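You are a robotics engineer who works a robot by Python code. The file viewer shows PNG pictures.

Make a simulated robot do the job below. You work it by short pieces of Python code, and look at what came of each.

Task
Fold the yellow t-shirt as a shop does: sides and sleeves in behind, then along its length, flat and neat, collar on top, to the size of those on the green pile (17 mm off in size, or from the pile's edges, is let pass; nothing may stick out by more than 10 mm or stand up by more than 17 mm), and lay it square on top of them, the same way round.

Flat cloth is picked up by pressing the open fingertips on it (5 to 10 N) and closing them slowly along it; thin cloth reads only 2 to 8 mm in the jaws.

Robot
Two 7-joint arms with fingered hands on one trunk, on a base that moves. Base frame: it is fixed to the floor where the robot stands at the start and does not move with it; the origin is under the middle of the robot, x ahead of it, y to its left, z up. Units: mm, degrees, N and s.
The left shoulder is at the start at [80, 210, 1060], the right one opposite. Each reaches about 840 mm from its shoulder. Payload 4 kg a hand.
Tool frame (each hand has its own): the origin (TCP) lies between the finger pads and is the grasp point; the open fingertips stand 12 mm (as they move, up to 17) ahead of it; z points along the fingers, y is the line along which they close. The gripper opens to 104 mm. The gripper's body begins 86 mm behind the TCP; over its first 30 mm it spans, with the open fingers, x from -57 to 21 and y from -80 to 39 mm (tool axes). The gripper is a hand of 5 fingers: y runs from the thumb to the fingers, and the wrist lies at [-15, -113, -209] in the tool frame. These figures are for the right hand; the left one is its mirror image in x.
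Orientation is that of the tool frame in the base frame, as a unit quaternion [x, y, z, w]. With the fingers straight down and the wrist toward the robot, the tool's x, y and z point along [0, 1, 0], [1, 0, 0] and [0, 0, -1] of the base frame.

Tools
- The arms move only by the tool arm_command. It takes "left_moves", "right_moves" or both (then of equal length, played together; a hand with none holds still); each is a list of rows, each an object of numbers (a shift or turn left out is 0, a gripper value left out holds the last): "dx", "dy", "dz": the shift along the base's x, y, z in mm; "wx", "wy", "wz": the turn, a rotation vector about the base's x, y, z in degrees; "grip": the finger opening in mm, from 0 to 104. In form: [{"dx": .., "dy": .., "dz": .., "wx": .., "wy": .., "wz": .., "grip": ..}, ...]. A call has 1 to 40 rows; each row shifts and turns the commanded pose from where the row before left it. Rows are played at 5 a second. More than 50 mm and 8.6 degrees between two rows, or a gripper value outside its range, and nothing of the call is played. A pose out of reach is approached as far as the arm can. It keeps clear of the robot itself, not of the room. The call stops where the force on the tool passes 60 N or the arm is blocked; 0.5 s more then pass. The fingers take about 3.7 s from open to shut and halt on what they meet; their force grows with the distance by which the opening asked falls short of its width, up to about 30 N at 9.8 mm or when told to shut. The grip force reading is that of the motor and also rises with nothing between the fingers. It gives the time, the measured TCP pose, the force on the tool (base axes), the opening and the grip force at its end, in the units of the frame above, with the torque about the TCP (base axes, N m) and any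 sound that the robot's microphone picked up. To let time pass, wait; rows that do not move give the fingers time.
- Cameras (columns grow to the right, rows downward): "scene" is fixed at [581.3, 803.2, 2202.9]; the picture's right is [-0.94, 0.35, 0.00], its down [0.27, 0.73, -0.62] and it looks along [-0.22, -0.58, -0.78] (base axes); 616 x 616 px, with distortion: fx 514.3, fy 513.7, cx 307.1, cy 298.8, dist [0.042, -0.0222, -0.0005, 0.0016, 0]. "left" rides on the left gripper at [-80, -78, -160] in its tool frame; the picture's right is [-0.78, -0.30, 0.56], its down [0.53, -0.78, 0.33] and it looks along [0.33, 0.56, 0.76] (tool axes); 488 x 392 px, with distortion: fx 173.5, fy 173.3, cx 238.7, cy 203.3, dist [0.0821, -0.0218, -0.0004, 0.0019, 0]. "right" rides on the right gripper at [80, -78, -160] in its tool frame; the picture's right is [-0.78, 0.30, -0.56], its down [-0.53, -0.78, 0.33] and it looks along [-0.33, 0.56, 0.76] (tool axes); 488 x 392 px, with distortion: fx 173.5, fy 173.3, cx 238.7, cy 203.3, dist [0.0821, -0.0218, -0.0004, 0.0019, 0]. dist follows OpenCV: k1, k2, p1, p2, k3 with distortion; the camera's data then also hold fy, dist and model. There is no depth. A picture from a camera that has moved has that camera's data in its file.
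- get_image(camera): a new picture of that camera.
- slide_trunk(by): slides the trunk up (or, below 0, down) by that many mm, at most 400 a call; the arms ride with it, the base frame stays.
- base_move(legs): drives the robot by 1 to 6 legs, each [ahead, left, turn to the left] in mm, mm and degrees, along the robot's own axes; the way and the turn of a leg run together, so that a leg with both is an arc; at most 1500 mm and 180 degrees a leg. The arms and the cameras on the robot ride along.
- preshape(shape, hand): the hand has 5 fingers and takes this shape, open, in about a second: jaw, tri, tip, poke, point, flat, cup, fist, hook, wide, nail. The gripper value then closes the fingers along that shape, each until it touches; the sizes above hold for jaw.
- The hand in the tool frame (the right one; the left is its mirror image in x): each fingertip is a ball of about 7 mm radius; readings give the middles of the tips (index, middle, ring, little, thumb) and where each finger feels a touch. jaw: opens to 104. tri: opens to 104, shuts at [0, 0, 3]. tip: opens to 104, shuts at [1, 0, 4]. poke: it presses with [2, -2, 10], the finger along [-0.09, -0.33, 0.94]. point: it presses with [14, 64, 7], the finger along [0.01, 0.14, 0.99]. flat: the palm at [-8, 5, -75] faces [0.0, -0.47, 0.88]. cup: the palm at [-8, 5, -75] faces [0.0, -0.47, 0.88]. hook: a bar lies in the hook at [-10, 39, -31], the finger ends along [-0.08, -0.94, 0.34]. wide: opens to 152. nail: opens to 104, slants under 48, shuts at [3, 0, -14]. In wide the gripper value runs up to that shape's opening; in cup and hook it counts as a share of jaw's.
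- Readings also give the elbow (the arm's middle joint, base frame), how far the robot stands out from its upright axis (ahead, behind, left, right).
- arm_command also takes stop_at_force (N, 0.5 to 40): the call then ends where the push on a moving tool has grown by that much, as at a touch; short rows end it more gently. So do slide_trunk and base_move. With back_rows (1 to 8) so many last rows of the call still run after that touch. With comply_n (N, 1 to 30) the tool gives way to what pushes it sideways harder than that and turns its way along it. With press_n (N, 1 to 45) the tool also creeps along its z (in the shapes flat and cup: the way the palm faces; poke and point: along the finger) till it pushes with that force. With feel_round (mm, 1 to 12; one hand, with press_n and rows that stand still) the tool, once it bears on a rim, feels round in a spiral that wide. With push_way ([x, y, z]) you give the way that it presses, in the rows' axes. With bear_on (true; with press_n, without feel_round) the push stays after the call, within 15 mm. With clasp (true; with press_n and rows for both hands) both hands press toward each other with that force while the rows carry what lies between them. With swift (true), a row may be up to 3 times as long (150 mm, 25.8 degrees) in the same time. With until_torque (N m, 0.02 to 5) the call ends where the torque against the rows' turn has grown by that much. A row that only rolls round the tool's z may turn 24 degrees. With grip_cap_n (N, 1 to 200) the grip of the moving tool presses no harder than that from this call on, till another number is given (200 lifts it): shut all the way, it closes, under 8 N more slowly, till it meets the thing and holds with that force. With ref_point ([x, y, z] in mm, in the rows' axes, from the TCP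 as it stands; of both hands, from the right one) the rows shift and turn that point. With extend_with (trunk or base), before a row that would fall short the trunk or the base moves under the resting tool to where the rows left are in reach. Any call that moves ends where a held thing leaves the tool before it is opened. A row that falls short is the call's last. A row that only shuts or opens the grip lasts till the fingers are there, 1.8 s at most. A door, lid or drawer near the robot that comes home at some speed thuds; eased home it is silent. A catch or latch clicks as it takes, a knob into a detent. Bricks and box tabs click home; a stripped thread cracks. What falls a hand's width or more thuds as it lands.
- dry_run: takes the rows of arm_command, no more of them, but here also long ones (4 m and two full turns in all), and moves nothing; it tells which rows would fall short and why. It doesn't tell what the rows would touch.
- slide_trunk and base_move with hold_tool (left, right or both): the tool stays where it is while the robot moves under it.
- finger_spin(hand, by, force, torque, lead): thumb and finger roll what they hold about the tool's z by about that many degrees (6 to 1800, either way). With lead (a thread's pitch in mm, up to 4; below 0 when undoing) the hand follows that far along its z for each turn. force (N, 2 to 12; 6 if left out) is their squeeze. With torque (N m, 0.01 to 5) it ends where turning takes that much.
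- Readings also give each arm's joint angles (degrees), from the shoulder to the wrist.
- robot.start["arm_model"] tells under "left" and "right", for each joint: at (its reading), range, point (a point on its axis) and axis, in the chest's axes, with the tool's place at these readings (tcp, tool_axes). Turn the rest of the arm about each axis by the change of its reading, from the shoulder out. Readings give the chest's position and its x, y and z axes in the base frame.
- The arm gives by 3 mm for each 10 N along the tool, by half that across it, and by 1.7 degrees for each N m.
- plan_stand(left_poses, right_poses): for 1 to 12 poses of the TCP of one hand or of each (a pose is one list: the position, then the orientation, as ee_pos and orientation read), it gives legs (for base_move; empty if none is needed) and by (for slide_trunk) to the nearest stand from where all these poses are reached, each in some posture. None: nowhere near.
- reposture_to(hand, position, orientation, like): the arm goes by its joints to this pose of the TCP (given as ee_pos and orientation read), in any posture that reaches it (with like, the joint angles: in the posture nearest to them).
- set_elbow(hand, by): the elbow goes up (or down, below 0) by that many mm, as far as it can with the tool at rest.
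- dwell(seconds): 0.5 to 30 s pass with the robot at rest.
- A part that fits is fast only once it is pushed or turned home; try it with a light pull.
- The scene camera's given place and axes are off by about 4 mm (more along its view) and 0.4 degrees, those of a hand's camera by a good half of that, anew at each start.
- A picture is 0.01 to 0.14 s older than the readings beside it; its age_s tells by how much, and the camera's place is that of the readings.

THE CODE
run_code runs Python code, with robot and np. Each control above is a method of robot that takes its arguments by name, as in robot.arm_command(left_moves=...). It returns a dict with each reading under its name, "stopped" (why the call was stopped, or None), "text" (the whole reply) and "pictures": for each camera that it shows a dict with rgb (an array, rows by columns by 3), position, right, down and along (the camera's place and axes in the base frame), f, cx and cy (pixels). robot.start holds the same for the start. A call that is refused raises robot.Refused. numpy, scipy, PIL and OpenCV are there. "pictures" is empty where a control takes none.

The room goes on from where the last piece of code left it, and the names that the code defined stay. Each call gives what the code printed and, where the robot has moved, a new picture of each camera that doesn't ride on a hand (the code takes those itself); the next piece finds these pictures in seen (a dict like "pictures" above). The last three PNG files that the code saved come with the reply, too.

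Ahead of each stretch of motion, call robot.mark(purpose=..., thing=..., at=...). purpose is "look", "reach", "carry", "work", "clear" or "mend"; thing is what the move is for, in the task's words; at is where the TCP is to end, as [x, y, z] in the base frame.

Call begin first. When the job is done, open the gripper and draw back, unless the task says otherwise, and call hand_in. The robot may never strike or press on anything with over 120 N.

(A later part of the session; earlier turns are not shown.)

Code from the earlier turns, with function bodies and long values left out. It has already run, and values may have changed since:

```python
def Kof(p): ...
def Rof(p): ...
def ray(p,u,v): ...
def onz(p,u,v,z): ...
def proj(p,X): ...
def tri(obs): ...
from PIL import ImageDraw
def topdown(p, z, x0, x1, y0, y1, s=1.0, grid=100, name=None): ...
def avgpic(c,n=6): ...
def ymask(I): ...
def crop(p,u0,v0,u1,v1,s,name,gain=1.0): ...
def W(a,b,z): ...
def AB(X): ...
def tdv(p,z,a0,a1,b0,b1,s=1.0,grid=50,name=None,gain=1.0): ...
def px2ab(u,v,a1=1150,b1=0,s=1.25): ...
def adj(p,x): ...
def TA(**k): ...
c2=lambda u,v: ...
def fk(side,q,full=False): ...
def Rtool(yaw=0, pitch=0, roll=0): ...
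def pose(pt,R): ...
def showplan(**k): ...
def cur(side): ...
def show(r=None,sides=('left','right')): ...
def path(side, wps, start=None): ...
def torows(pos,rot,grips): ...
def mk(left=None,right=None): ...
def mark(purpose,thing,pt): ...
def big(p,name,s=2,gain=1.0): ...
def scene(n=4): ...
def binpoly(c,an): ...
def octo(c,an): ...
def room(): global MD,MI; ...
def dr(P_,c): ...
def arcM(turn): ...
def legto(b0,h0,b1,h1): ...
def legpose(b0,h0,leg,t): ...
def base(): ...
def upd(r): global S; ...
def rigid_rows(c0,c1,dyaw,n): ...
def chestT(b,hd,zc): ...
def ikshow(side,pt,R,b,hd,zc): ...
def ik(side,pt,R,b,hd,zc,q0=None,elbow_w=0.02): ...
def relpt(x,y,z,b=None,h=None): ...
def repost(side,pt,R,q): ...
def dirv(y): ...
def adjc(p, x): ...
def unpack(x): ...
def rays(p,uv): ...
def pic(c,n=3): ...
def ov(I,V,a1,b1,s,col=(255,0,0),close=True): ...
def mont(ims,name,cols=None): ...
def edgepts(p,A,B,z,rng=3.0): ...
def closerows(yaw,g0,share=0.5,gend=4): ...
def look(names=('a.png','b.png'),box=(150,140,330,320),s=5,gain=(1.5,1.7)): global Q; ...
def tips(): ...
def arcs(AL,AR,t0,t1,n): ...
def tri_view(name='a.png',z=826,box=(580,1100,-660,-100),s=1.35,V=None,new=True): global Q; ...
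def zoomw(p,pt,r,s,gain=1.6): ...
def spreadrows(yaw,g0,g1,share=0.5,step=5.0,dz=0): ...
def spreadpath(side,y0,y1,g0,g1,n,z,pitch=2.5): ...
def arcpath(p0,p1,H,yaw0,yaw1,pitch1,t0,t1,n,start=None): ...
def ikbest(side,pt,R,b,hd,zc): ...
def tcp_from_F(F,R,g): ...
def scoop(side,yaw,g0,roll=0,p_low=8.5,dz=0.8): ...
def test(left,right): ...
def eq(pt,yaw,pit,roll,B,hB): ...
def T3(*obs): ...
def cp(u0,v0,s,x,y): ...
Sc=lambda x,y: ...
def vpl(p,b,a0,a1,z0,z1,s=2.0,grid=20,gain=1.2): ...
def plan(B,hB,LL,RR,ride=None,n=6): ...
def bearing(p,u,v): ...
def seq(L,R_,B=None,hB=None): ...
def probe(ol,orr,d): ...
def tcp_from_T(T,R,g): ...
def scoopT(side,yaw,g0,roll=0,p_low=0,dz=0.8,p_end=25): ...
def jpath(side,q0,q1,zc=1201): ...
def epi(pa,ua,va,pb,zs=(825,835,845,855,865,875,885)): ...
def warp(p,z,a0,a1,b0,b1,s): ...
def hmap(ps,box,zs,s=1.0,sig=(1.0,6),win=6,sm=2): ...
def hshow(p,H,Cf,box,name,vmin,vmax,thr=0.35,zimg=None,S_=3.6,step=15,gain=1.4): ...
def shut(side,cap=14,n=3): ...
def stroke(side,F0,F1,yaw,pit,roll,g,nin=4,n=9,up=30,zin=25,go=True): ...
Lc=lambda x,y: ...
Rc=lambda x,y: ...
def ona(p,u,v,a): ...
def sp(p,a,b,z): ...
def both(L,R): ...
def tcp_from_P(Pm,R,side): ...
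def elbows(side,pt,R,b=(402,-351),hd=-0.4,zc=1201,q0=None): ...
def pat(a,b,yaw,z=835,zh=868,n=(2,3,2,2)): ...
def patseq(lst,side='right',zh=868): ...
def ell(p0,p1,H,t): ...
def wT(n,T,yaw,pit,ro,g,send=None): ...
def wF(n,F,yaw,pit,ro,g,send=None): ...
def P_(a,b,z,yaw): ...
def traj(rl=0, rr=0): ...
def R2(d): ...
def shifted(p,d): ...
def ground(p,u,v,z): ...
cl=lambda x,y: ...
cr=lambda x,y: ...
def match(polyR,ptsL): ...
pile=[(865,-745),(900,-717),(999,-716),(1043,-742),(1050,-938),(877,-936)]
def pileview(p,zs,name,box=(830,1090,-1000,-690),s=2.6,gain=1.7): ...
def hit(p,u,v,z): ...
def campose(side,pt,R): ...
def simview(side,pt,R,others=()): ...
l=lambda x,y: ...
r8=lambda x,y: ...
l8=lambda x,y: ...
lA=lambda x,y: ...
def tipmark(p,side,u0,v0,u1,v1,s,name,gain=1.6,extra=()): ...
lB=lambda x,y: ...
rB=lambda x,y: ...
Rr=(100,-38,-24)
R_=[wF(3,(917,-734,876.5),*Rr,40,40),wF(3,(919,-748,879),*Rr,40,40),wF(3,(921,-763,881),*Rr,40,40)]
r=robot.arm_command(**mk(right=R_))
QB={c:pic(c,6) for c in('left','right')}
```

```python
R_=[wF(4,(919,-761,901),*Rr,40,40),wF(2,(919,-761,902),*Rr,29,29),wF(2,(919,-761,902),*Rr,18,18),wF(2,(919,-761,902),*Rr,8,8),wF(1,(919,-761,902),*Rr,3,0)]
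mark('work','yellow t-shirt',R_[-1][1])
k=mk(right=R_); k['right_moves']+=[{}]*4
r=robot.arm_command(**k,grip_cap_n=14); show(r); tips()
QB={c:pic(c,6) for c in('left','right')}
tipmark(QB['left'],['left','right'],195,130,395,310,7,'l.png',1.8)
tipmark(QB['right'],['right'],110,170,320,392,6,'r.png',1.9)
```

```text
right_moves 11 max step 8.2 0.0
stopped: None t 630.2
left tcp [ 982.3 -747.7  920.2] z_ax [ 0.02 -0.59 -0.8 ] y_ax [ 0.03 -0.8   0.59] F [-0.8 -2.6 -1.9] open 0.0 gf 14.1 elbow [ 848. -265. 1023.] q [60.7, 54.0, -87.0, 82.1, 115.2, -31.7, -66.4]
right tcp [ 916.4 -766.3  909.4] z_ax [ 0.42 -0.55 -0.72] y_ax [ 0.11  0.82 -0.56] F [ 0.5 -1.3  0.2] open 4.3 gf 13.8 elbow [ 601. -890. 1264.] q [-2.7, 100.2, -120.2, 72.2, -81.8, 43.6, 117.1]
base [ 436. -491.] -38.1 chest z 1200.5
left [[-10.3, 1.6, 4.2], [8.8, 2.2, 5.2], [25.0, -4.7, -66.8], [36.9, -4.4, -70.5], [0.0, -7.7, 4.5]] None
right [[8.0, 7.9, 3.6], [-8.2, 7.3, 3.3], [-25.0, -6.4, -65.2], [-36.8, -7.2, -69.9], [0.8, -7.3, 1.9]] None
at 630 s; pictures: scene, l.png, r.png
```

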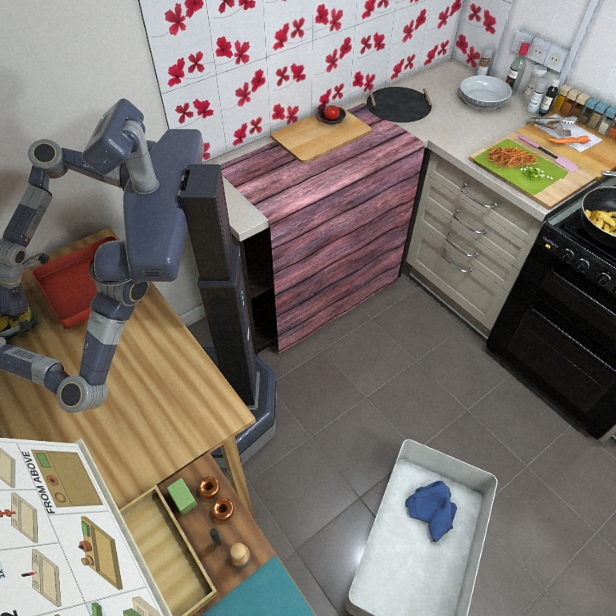

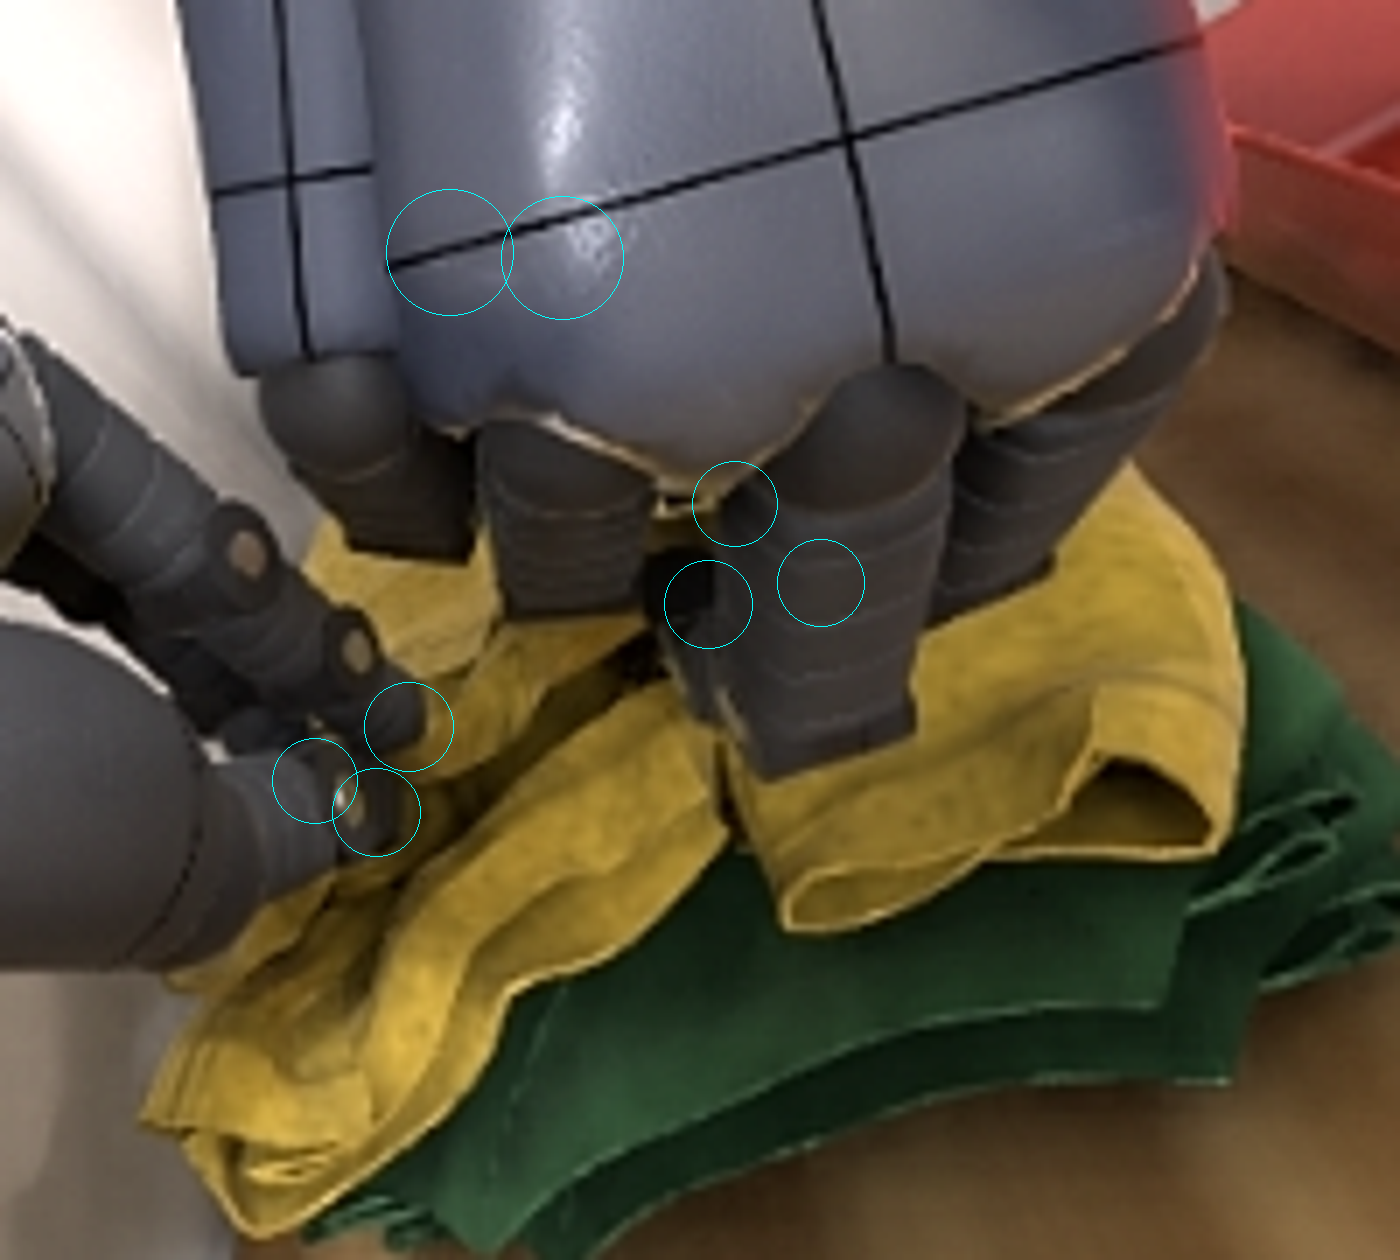

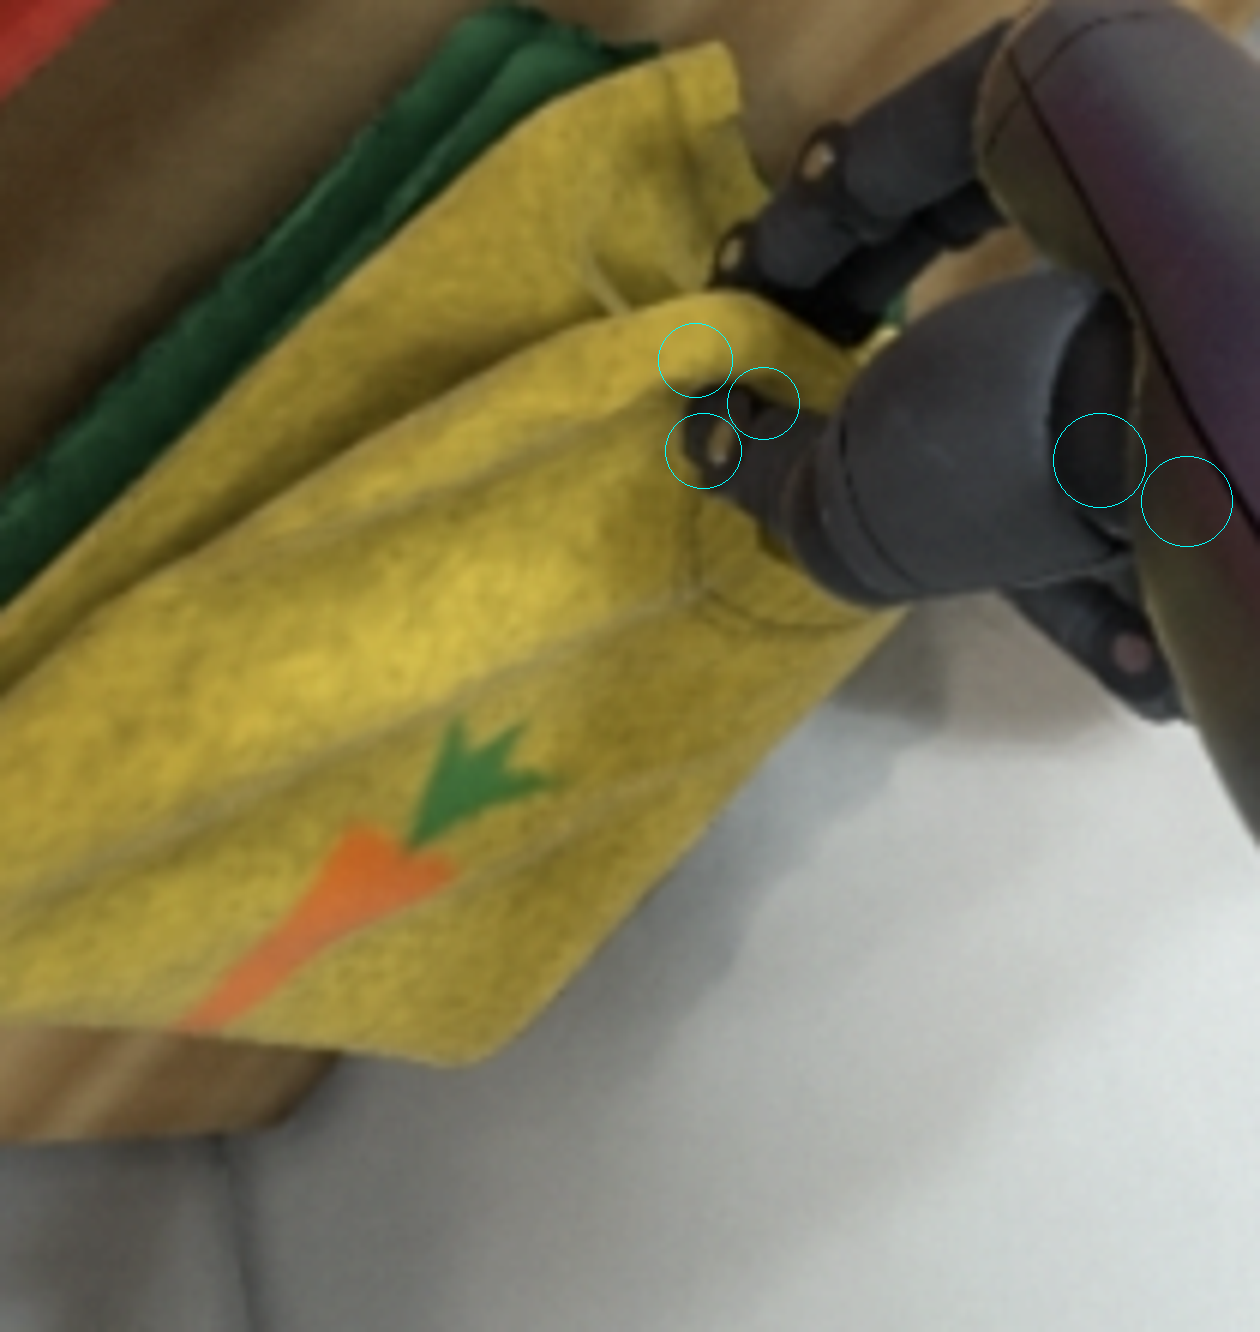

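```python
def hits(p,u0,v0,s,pts):
    for nm,(x,y,z) in pts.items():
        u,v=cp(u0,v0,s,x,y); print(' ',nm,hit(p,u,v,z).round())
hits(QB['left'],195,130,7,dict(hemcorner=(1215,855,862),flapin=(790,930,867),farhem=(260,1235,868),hemmid=(720,850,864)))
Qp=QB
L=[(5,(973,-733,918),Rtool(-88,36,0))]
R_=[(5,(900,-750,912),Rtool(98,-38,-22))]
test(L,R_)
r=robot.arm_command(**mk(left=L,right=R_)); show(r)
QB={c:pic(c,6) for c in('left','right')}
tipmark(QB['left'],['left'],195,130,395,310,7,'l.png',1.8)
tipmark(QB['right'],['right'],70,170,320,392,6,'r.png',1.9)
ims=[]
for p in (Qp['right'],QB['right']):
    I=tdv(p,882,830,1090,-1000,-690,2.6,grid=20,gain=1.8); d=ImageDraw.Draw(I); d.line([((-690-b)*2.6,(1090-a)*2.6) for a,b in pile+pile[:1]],fill=(255,0,0)); ims.append(I)
mont(ims,'a.png',2)
```

```text
hemcorner [ 891. -729.  862.]
  flapin [ 941. -738.  867.]
  farhem [1038. -722.  868.]
  hemmid [ 949. -762.  864.]
left_moves 5 max step 4.4 0.1
right_moves 5 max step 5.8 0.5
every row is in reach

left_moves 5 max step 4.4 0.1
right_moves 5 max step 5.8 0.5
stopped: None t 631.7
left tcp [ 972.4 -733.   918.1] z_ax [ 0.02 -0.58 -0.81] y_ax [ 0.03 -0.81  0.58] F [ 0.3 -3.4 -1.2] open 0.0 gf 14.3 elbow [ 840. -251. 1023.] q [64.6, 53.7, -89.3, 85.5, 113.5, -31.8, -64.7]
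right tcp [ 900.7 -749.4  911.6] z_ax [ 0.38 -0.57 -0.73] y_ax [ 0.12  0.81 -0.57] F [-0.8 -0.7 -0.9] open 4.3 gf 14.0 elbow [ 605. -880. 1274.] q [-4.7, 102.2, -121.4, 75.4, -83.1, 45.1, 124.1]
base [ 436. -491.] -38.1 chest z 1200.4
at 632 s; pictures: scene, l.png, r.png, a.png
```

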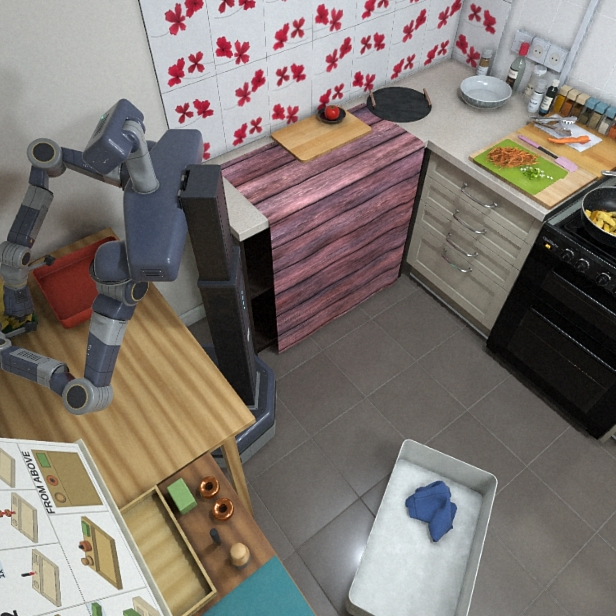

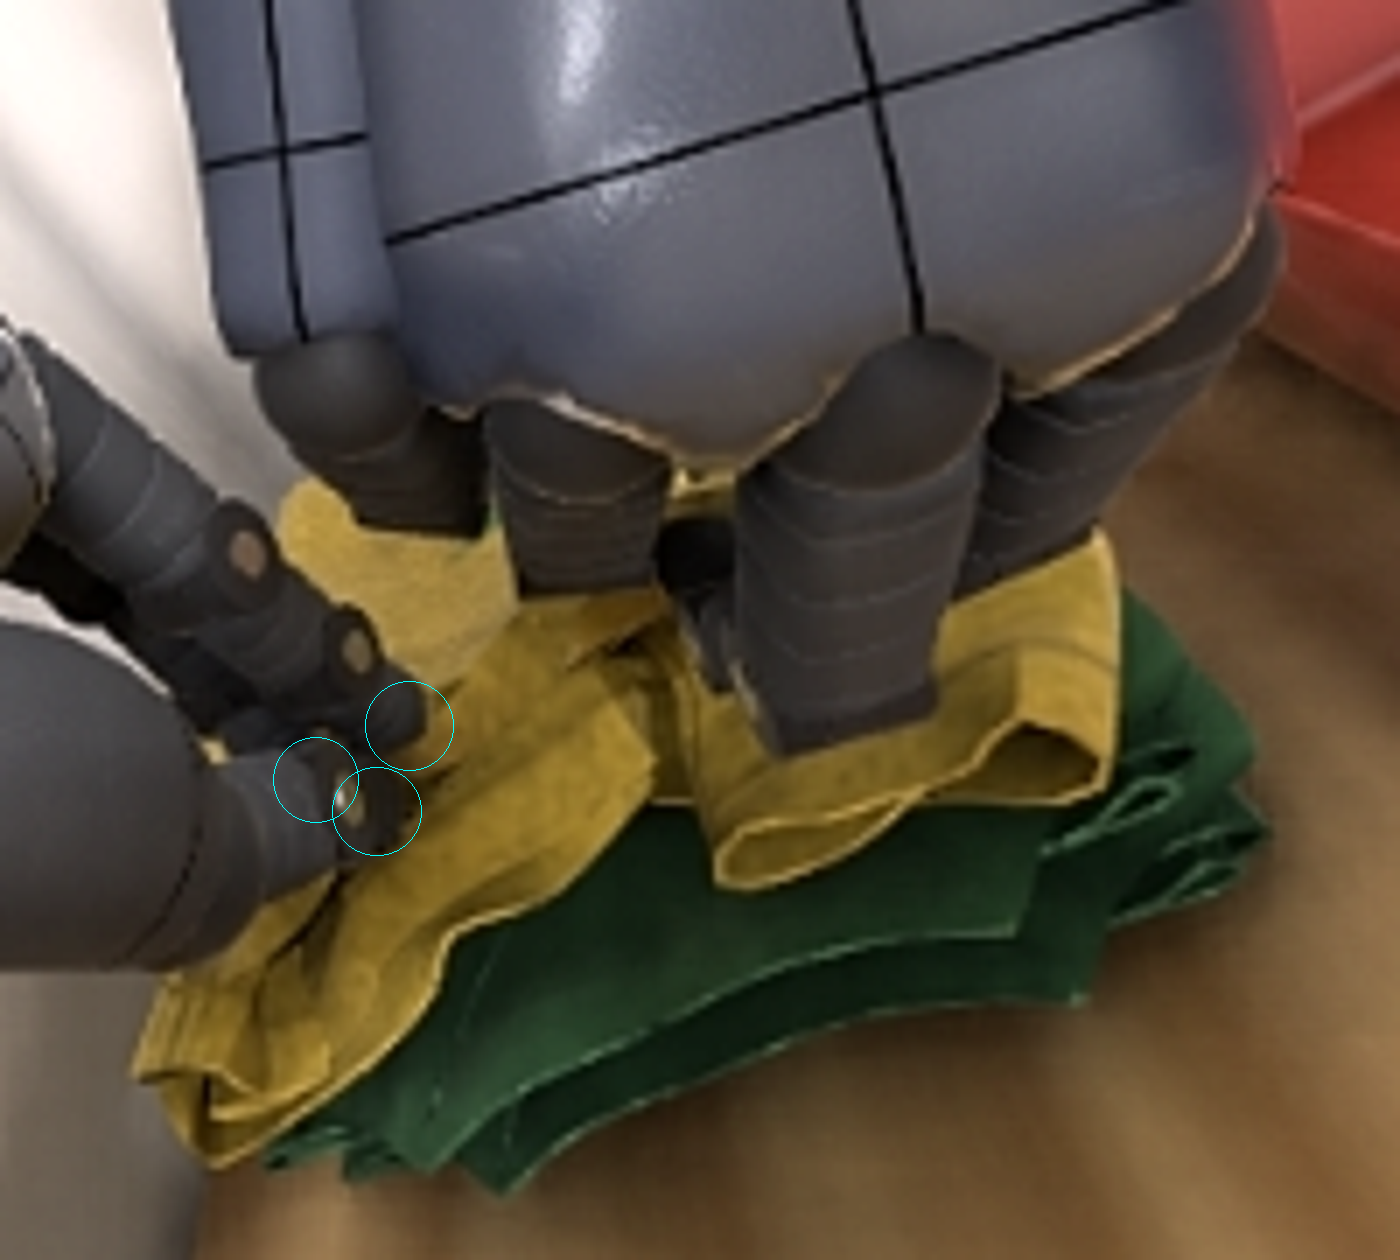

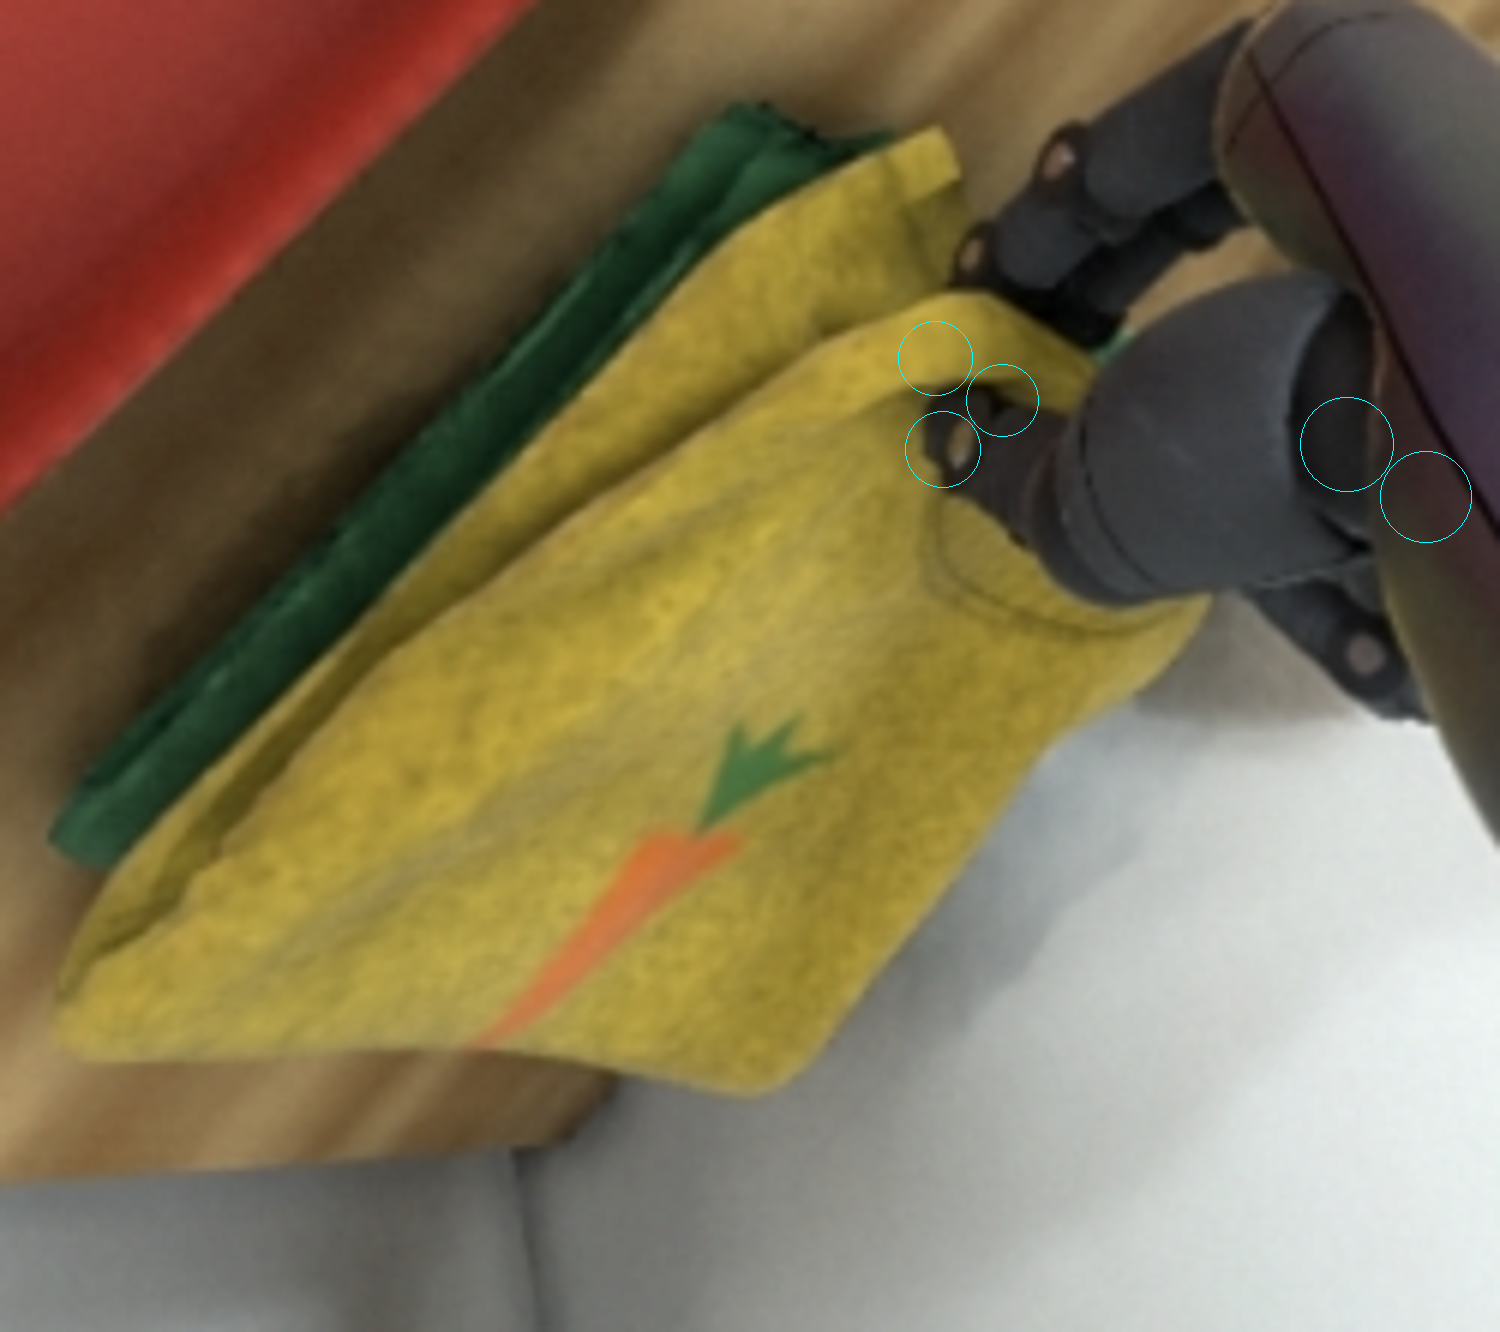

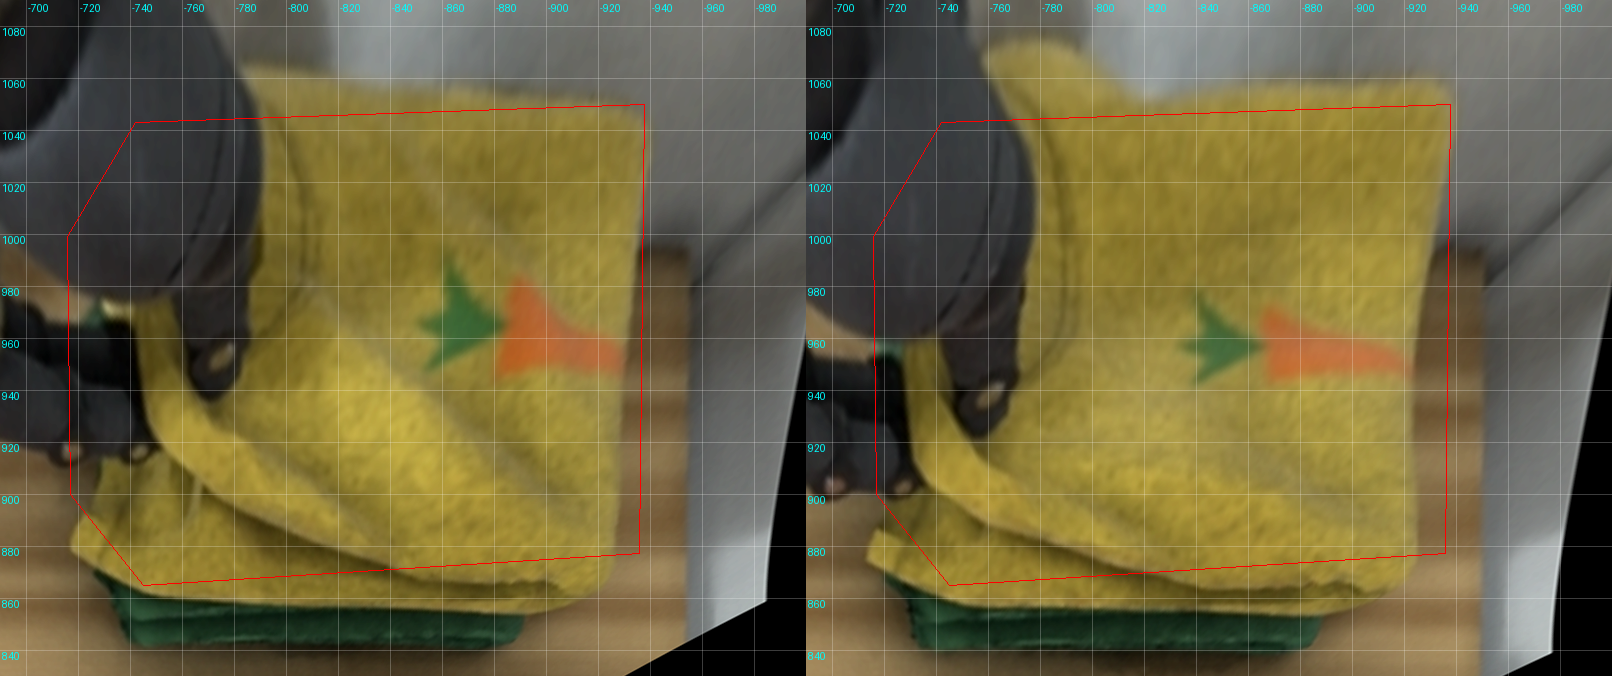

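```python
hits(QB['left'],195,130,7,dict(hemcorner=(1095,797,862),flapin=(725,885,867),farhem=(215,1165,868),farflap=(138,1075,888),hemmid=(660,800,864),gtipF=(430,1170,852),gtipN=(1010,935,852),gcorner=(1250,755,857)))
hits(QB['right'],70,170,6,dict(hemcorner=(938,128,868),foldN=(52,1020,872),foldN2=(85,1060,878),foldM=(480,1047,880),foldF=(765,1095,880),gcornerlow=(50,840,828),gcornertop=(100,868,852),shoulder=(965,292,908)))
print(AB(QB['right']['position']))
```

```text
hemcorner [ 888. -727.  862.]
  flapin [ 938. -733.  867.]
  farhem [1040. -722.  868.]
  farflap [1042. -727.  888.]
  hemmid [ 946. -761.  864.]
  gtipF [1005. -718.  852.]
  gtipN [ 907. -720.  852.]
  gcorner [ 870. -729.  857.]
  hemcorner [ 885. -712.  868.]
  foldN [ 870. -929.  872.]
  foldN2 [ 877. -930.  878.]
  foldM [ 950. -926.  880.]
  foldF [1055. -942.  880.]
  gcornerlow [ 870. -938.  828.]
  gcornertop [ 868. -919.  852.]
  shoulder [ 884. -733.  908.]
[ 759.93232957 -725.05947062 1042.67099178]
at 632 s; pictures: none, as the robot has not moved
```

```python
Qp=QB
L=[(5,(970,-726,894),Rtool(-88,36,0))]
R_=[(5,(890,-743,896),Rtool(96,-38,-18))]
test(L,R_)
r=robot.arm_command(**mk(left=L,right=R_)); show(r)
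QB={c:pic(c,6) for c in('left','right')}
tipmark(QB['left'],['left'],175,130,395,310,7,'l.png',1.8)
tipmark(QB['right'],['right'],70,170,320,392,6,'r.png',1.9)
pileview(QB['right'],(868,886),'a.png',gain=1.8)
```

```text
left_moves 5 max step 6.3 0.1
right_moves 5 max step 4.9 0.9
every row is in reach

left_moves 5 max step 6.3 0.1
right_moves 5 max step 4.9 0.9
stopped: None t 633.3
left tcp [ 969.  -726.6  894. ] z_ax [ 0.02 -0.59 -0.81] y_ax [ 0.03 -0.81  0.59] F [-3.1 -1.1  1.7] open 0.0 gf 14.6 elbow [ 823. -250. 1006.] q [66.6, 49.6, -90.4, 84.2, 114.1, -32.3, -70.1]
right tcp [ 890.4 -743.3  896.1] z_ax [ 0.31 -0.58 -0.75] y_ax [ 0.11  0.81 -0.58] F [ 2.4 -1.5 -1.3] open 4.3 gf 13.8 elbow [ 614. -872. 1265.] q [-6.9, 100.4, -121.9, 73.0, -81.1, 48.4, 124.6]
base [ 436. -491.] -38.1 chest z 1200.1
at 633 s; pictures: scene, l.png, r.png, a.png
```

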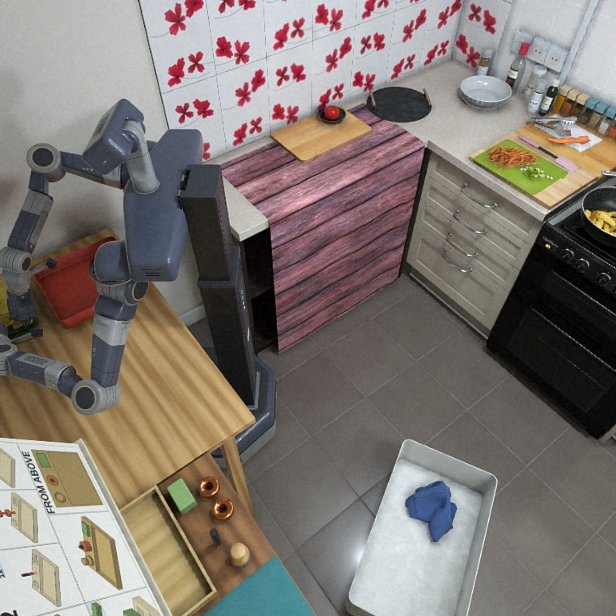

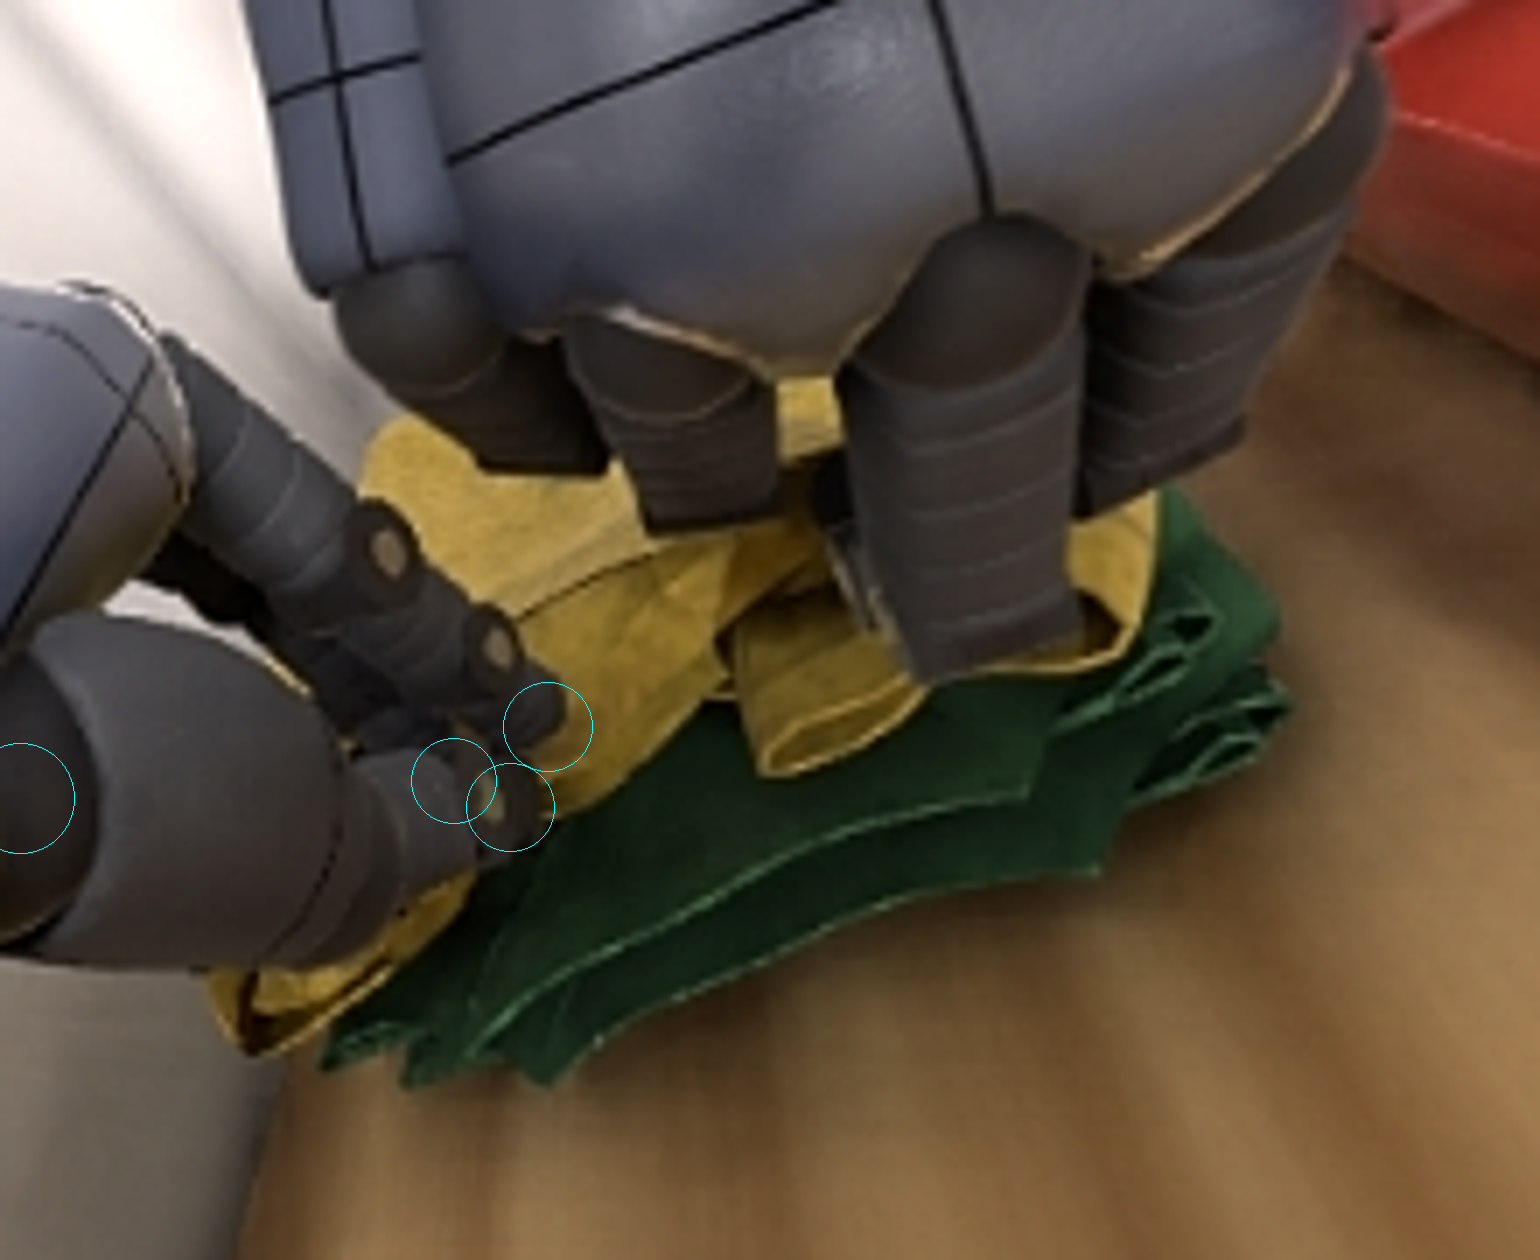

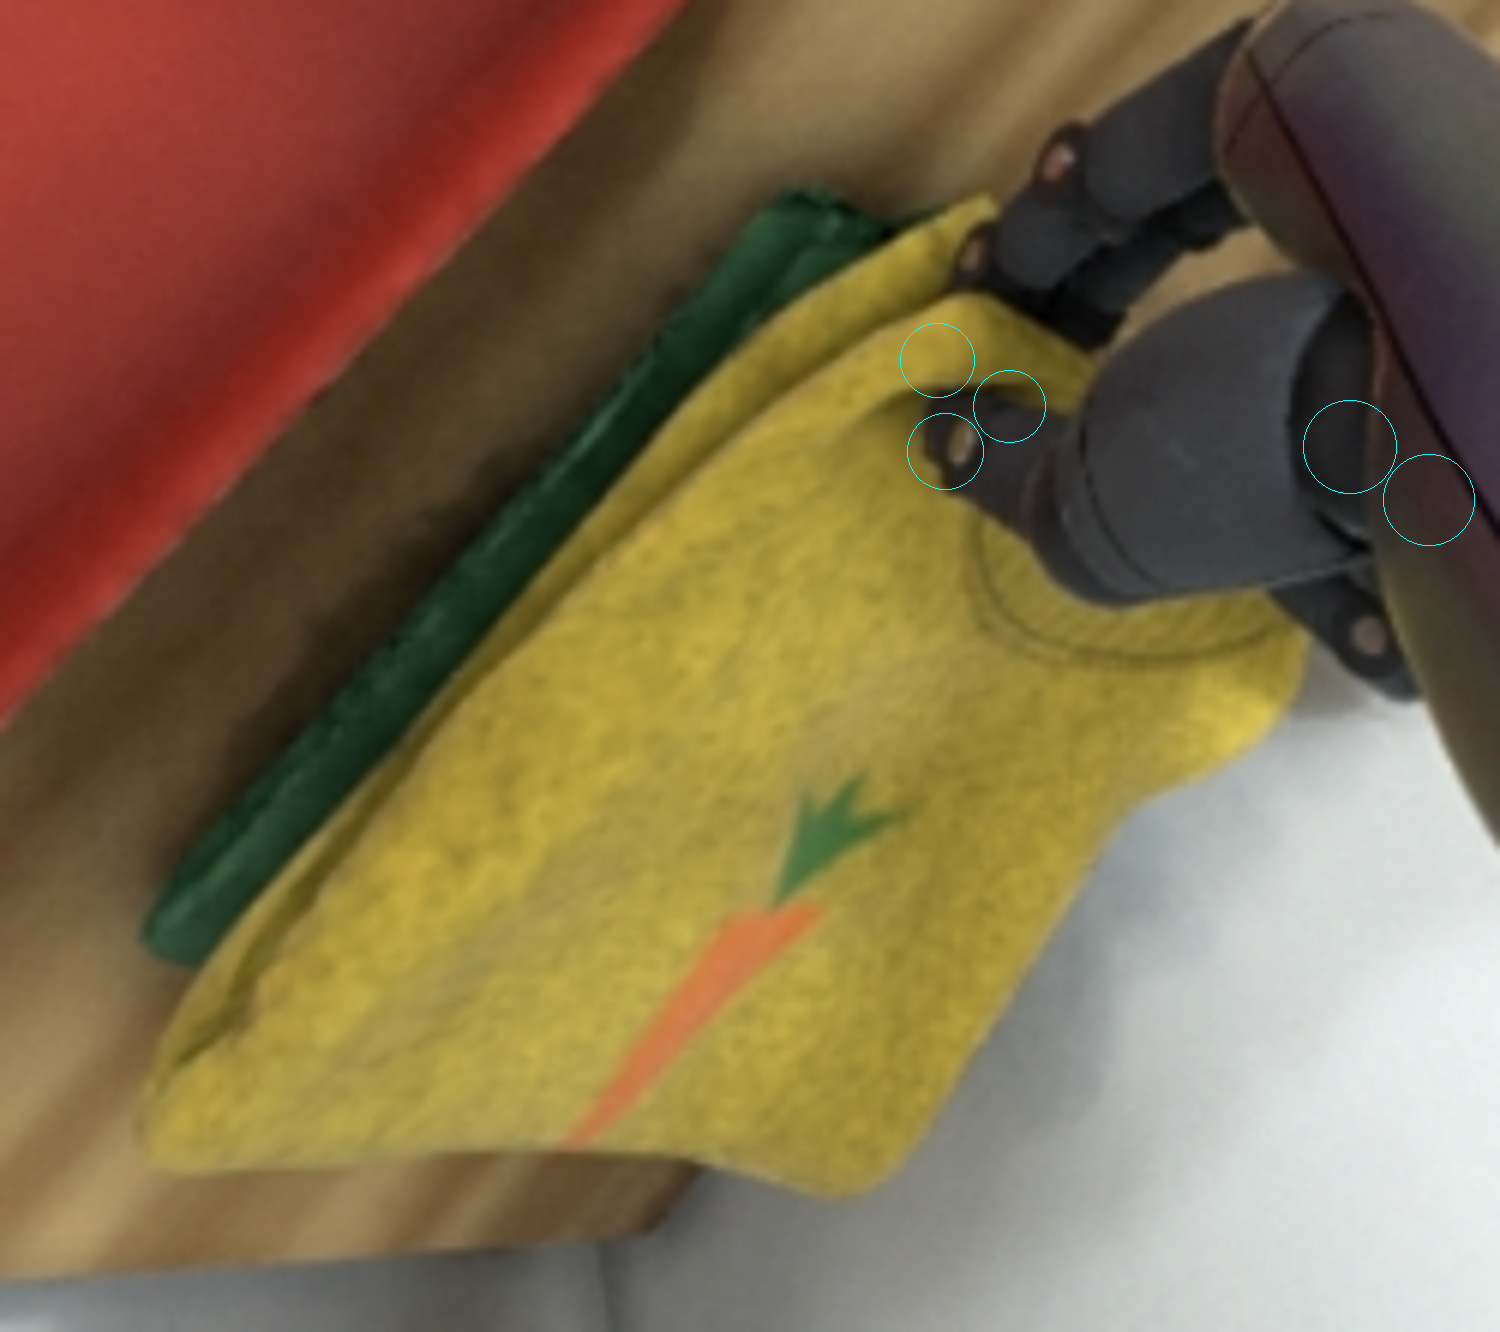

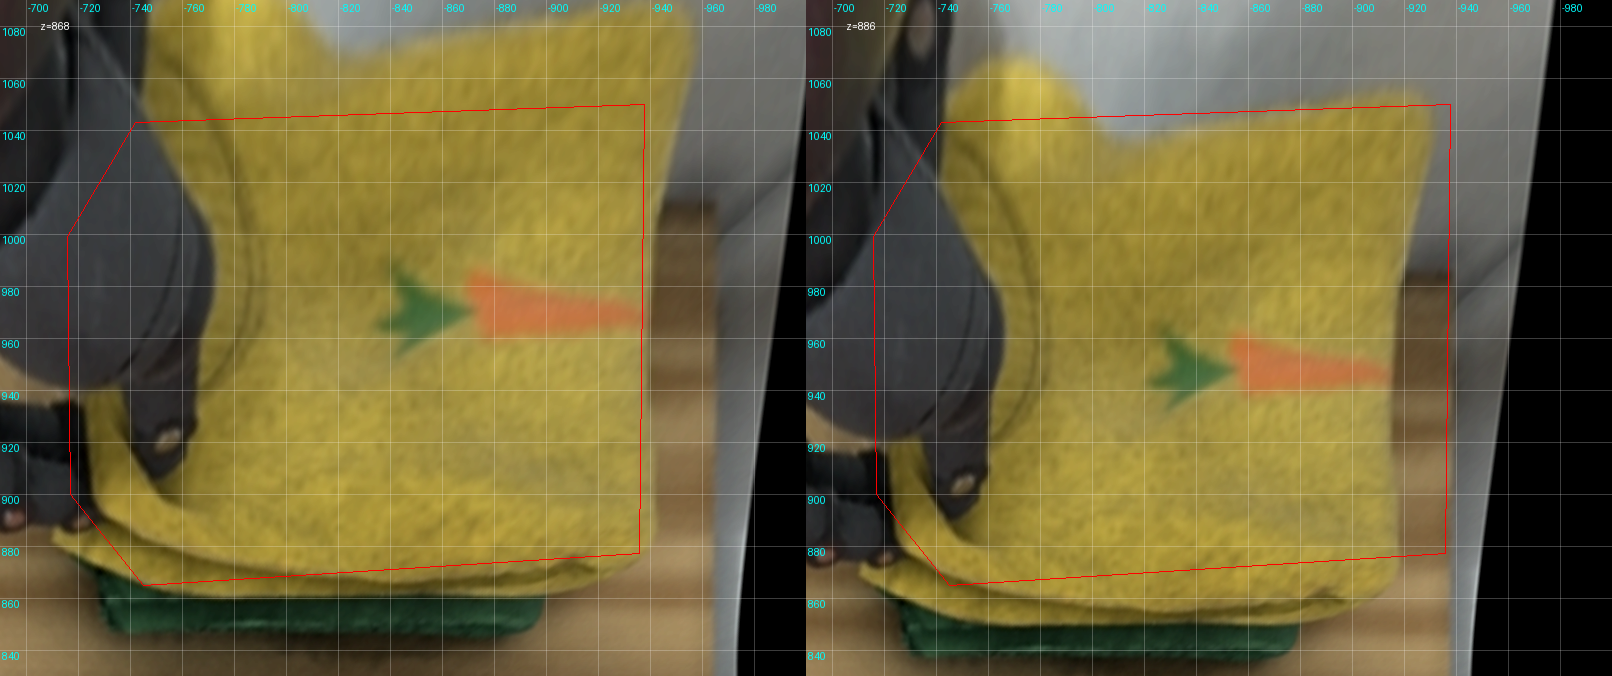

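```python
L=[wT(4,(968,-723,886),-88,34,0,22,22),wT(3,(968,-698,884),-88,24,0,22,22),wT(3,(968,-667,882),-88,13,0,22,22),(2,(972,-672,905),Rtool(-88,15,3),22),(4,(1018,-700,945),Rtool(-84,22,12),22)]
R_=[wF(4,(894,-739,889),96,-36,-18,22,22),wF(3,(893,-712,889),96,-26,-18,22,22),wF(3,(891,-680,886),96,-14,-18,22,22),(2,(880,-690,912),Rtool(95,-16,-16),22),(4,(800,-775,955),Rtool(90,-24,-10),22)]
test(L,R_)
mark('clear','yellow t-shirt',(1018,-700,945))
r=robot.arm_command(**mk(left=L,right=R_)); show(r)
QC={c:pic(c,8) for c in('left','right','scene')}
crop(QC['left'],220,110,420,290,7,'l.png',1.5)
crop(QC['right'],170,200,340,380,7,'r.png',1.6)
pileview(QC['left'],(868,885),'a.png',box=(830,1090,-980,-670),gain=1.45)
print(AB(QC['left']['position']))
```

```text
left_moves 16 max step 24.0 3.7
right_moves 16 max step 45.8 4.0
every row is in reach

left_moves 16 max step 24.0 3.7
right_moves 16 max step 45.8 4.0
stopped: None t 638.9
left tcp [1019.8 -699.3  945.1] z_ax [ 0.23 -0.36 -0.91] y_ax [ 0.02 -0.93  0.37] F [-0.1 -0.3 -1.4] open 24.1 gf 0.0 elbow [ 892. -235. 1147.] q [62.9, 79.1, -100.7, 91.3, 98.9, -21.3, -37.0]
right tcp [ 799.3 -774.2  955.9] z_ax [ 0.16 -0.4  -0.9 ] y_ax [ 0.07  0.92 -0.4 ] F [-0.4 -1.   0.6] open 23.4 gf 0.1 elbow [ 529. -945. 1290.] q [14.8, 106.1, -109.2, 87.1, -63.8, 57.5, 114.0]
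base [ 436. -491.] -38.1 chest z 1200.2
[ 905.08726231 -583.53377726 1045.97491453]
at 639 s; pictures: scene, l.png, r.png, a.png
```

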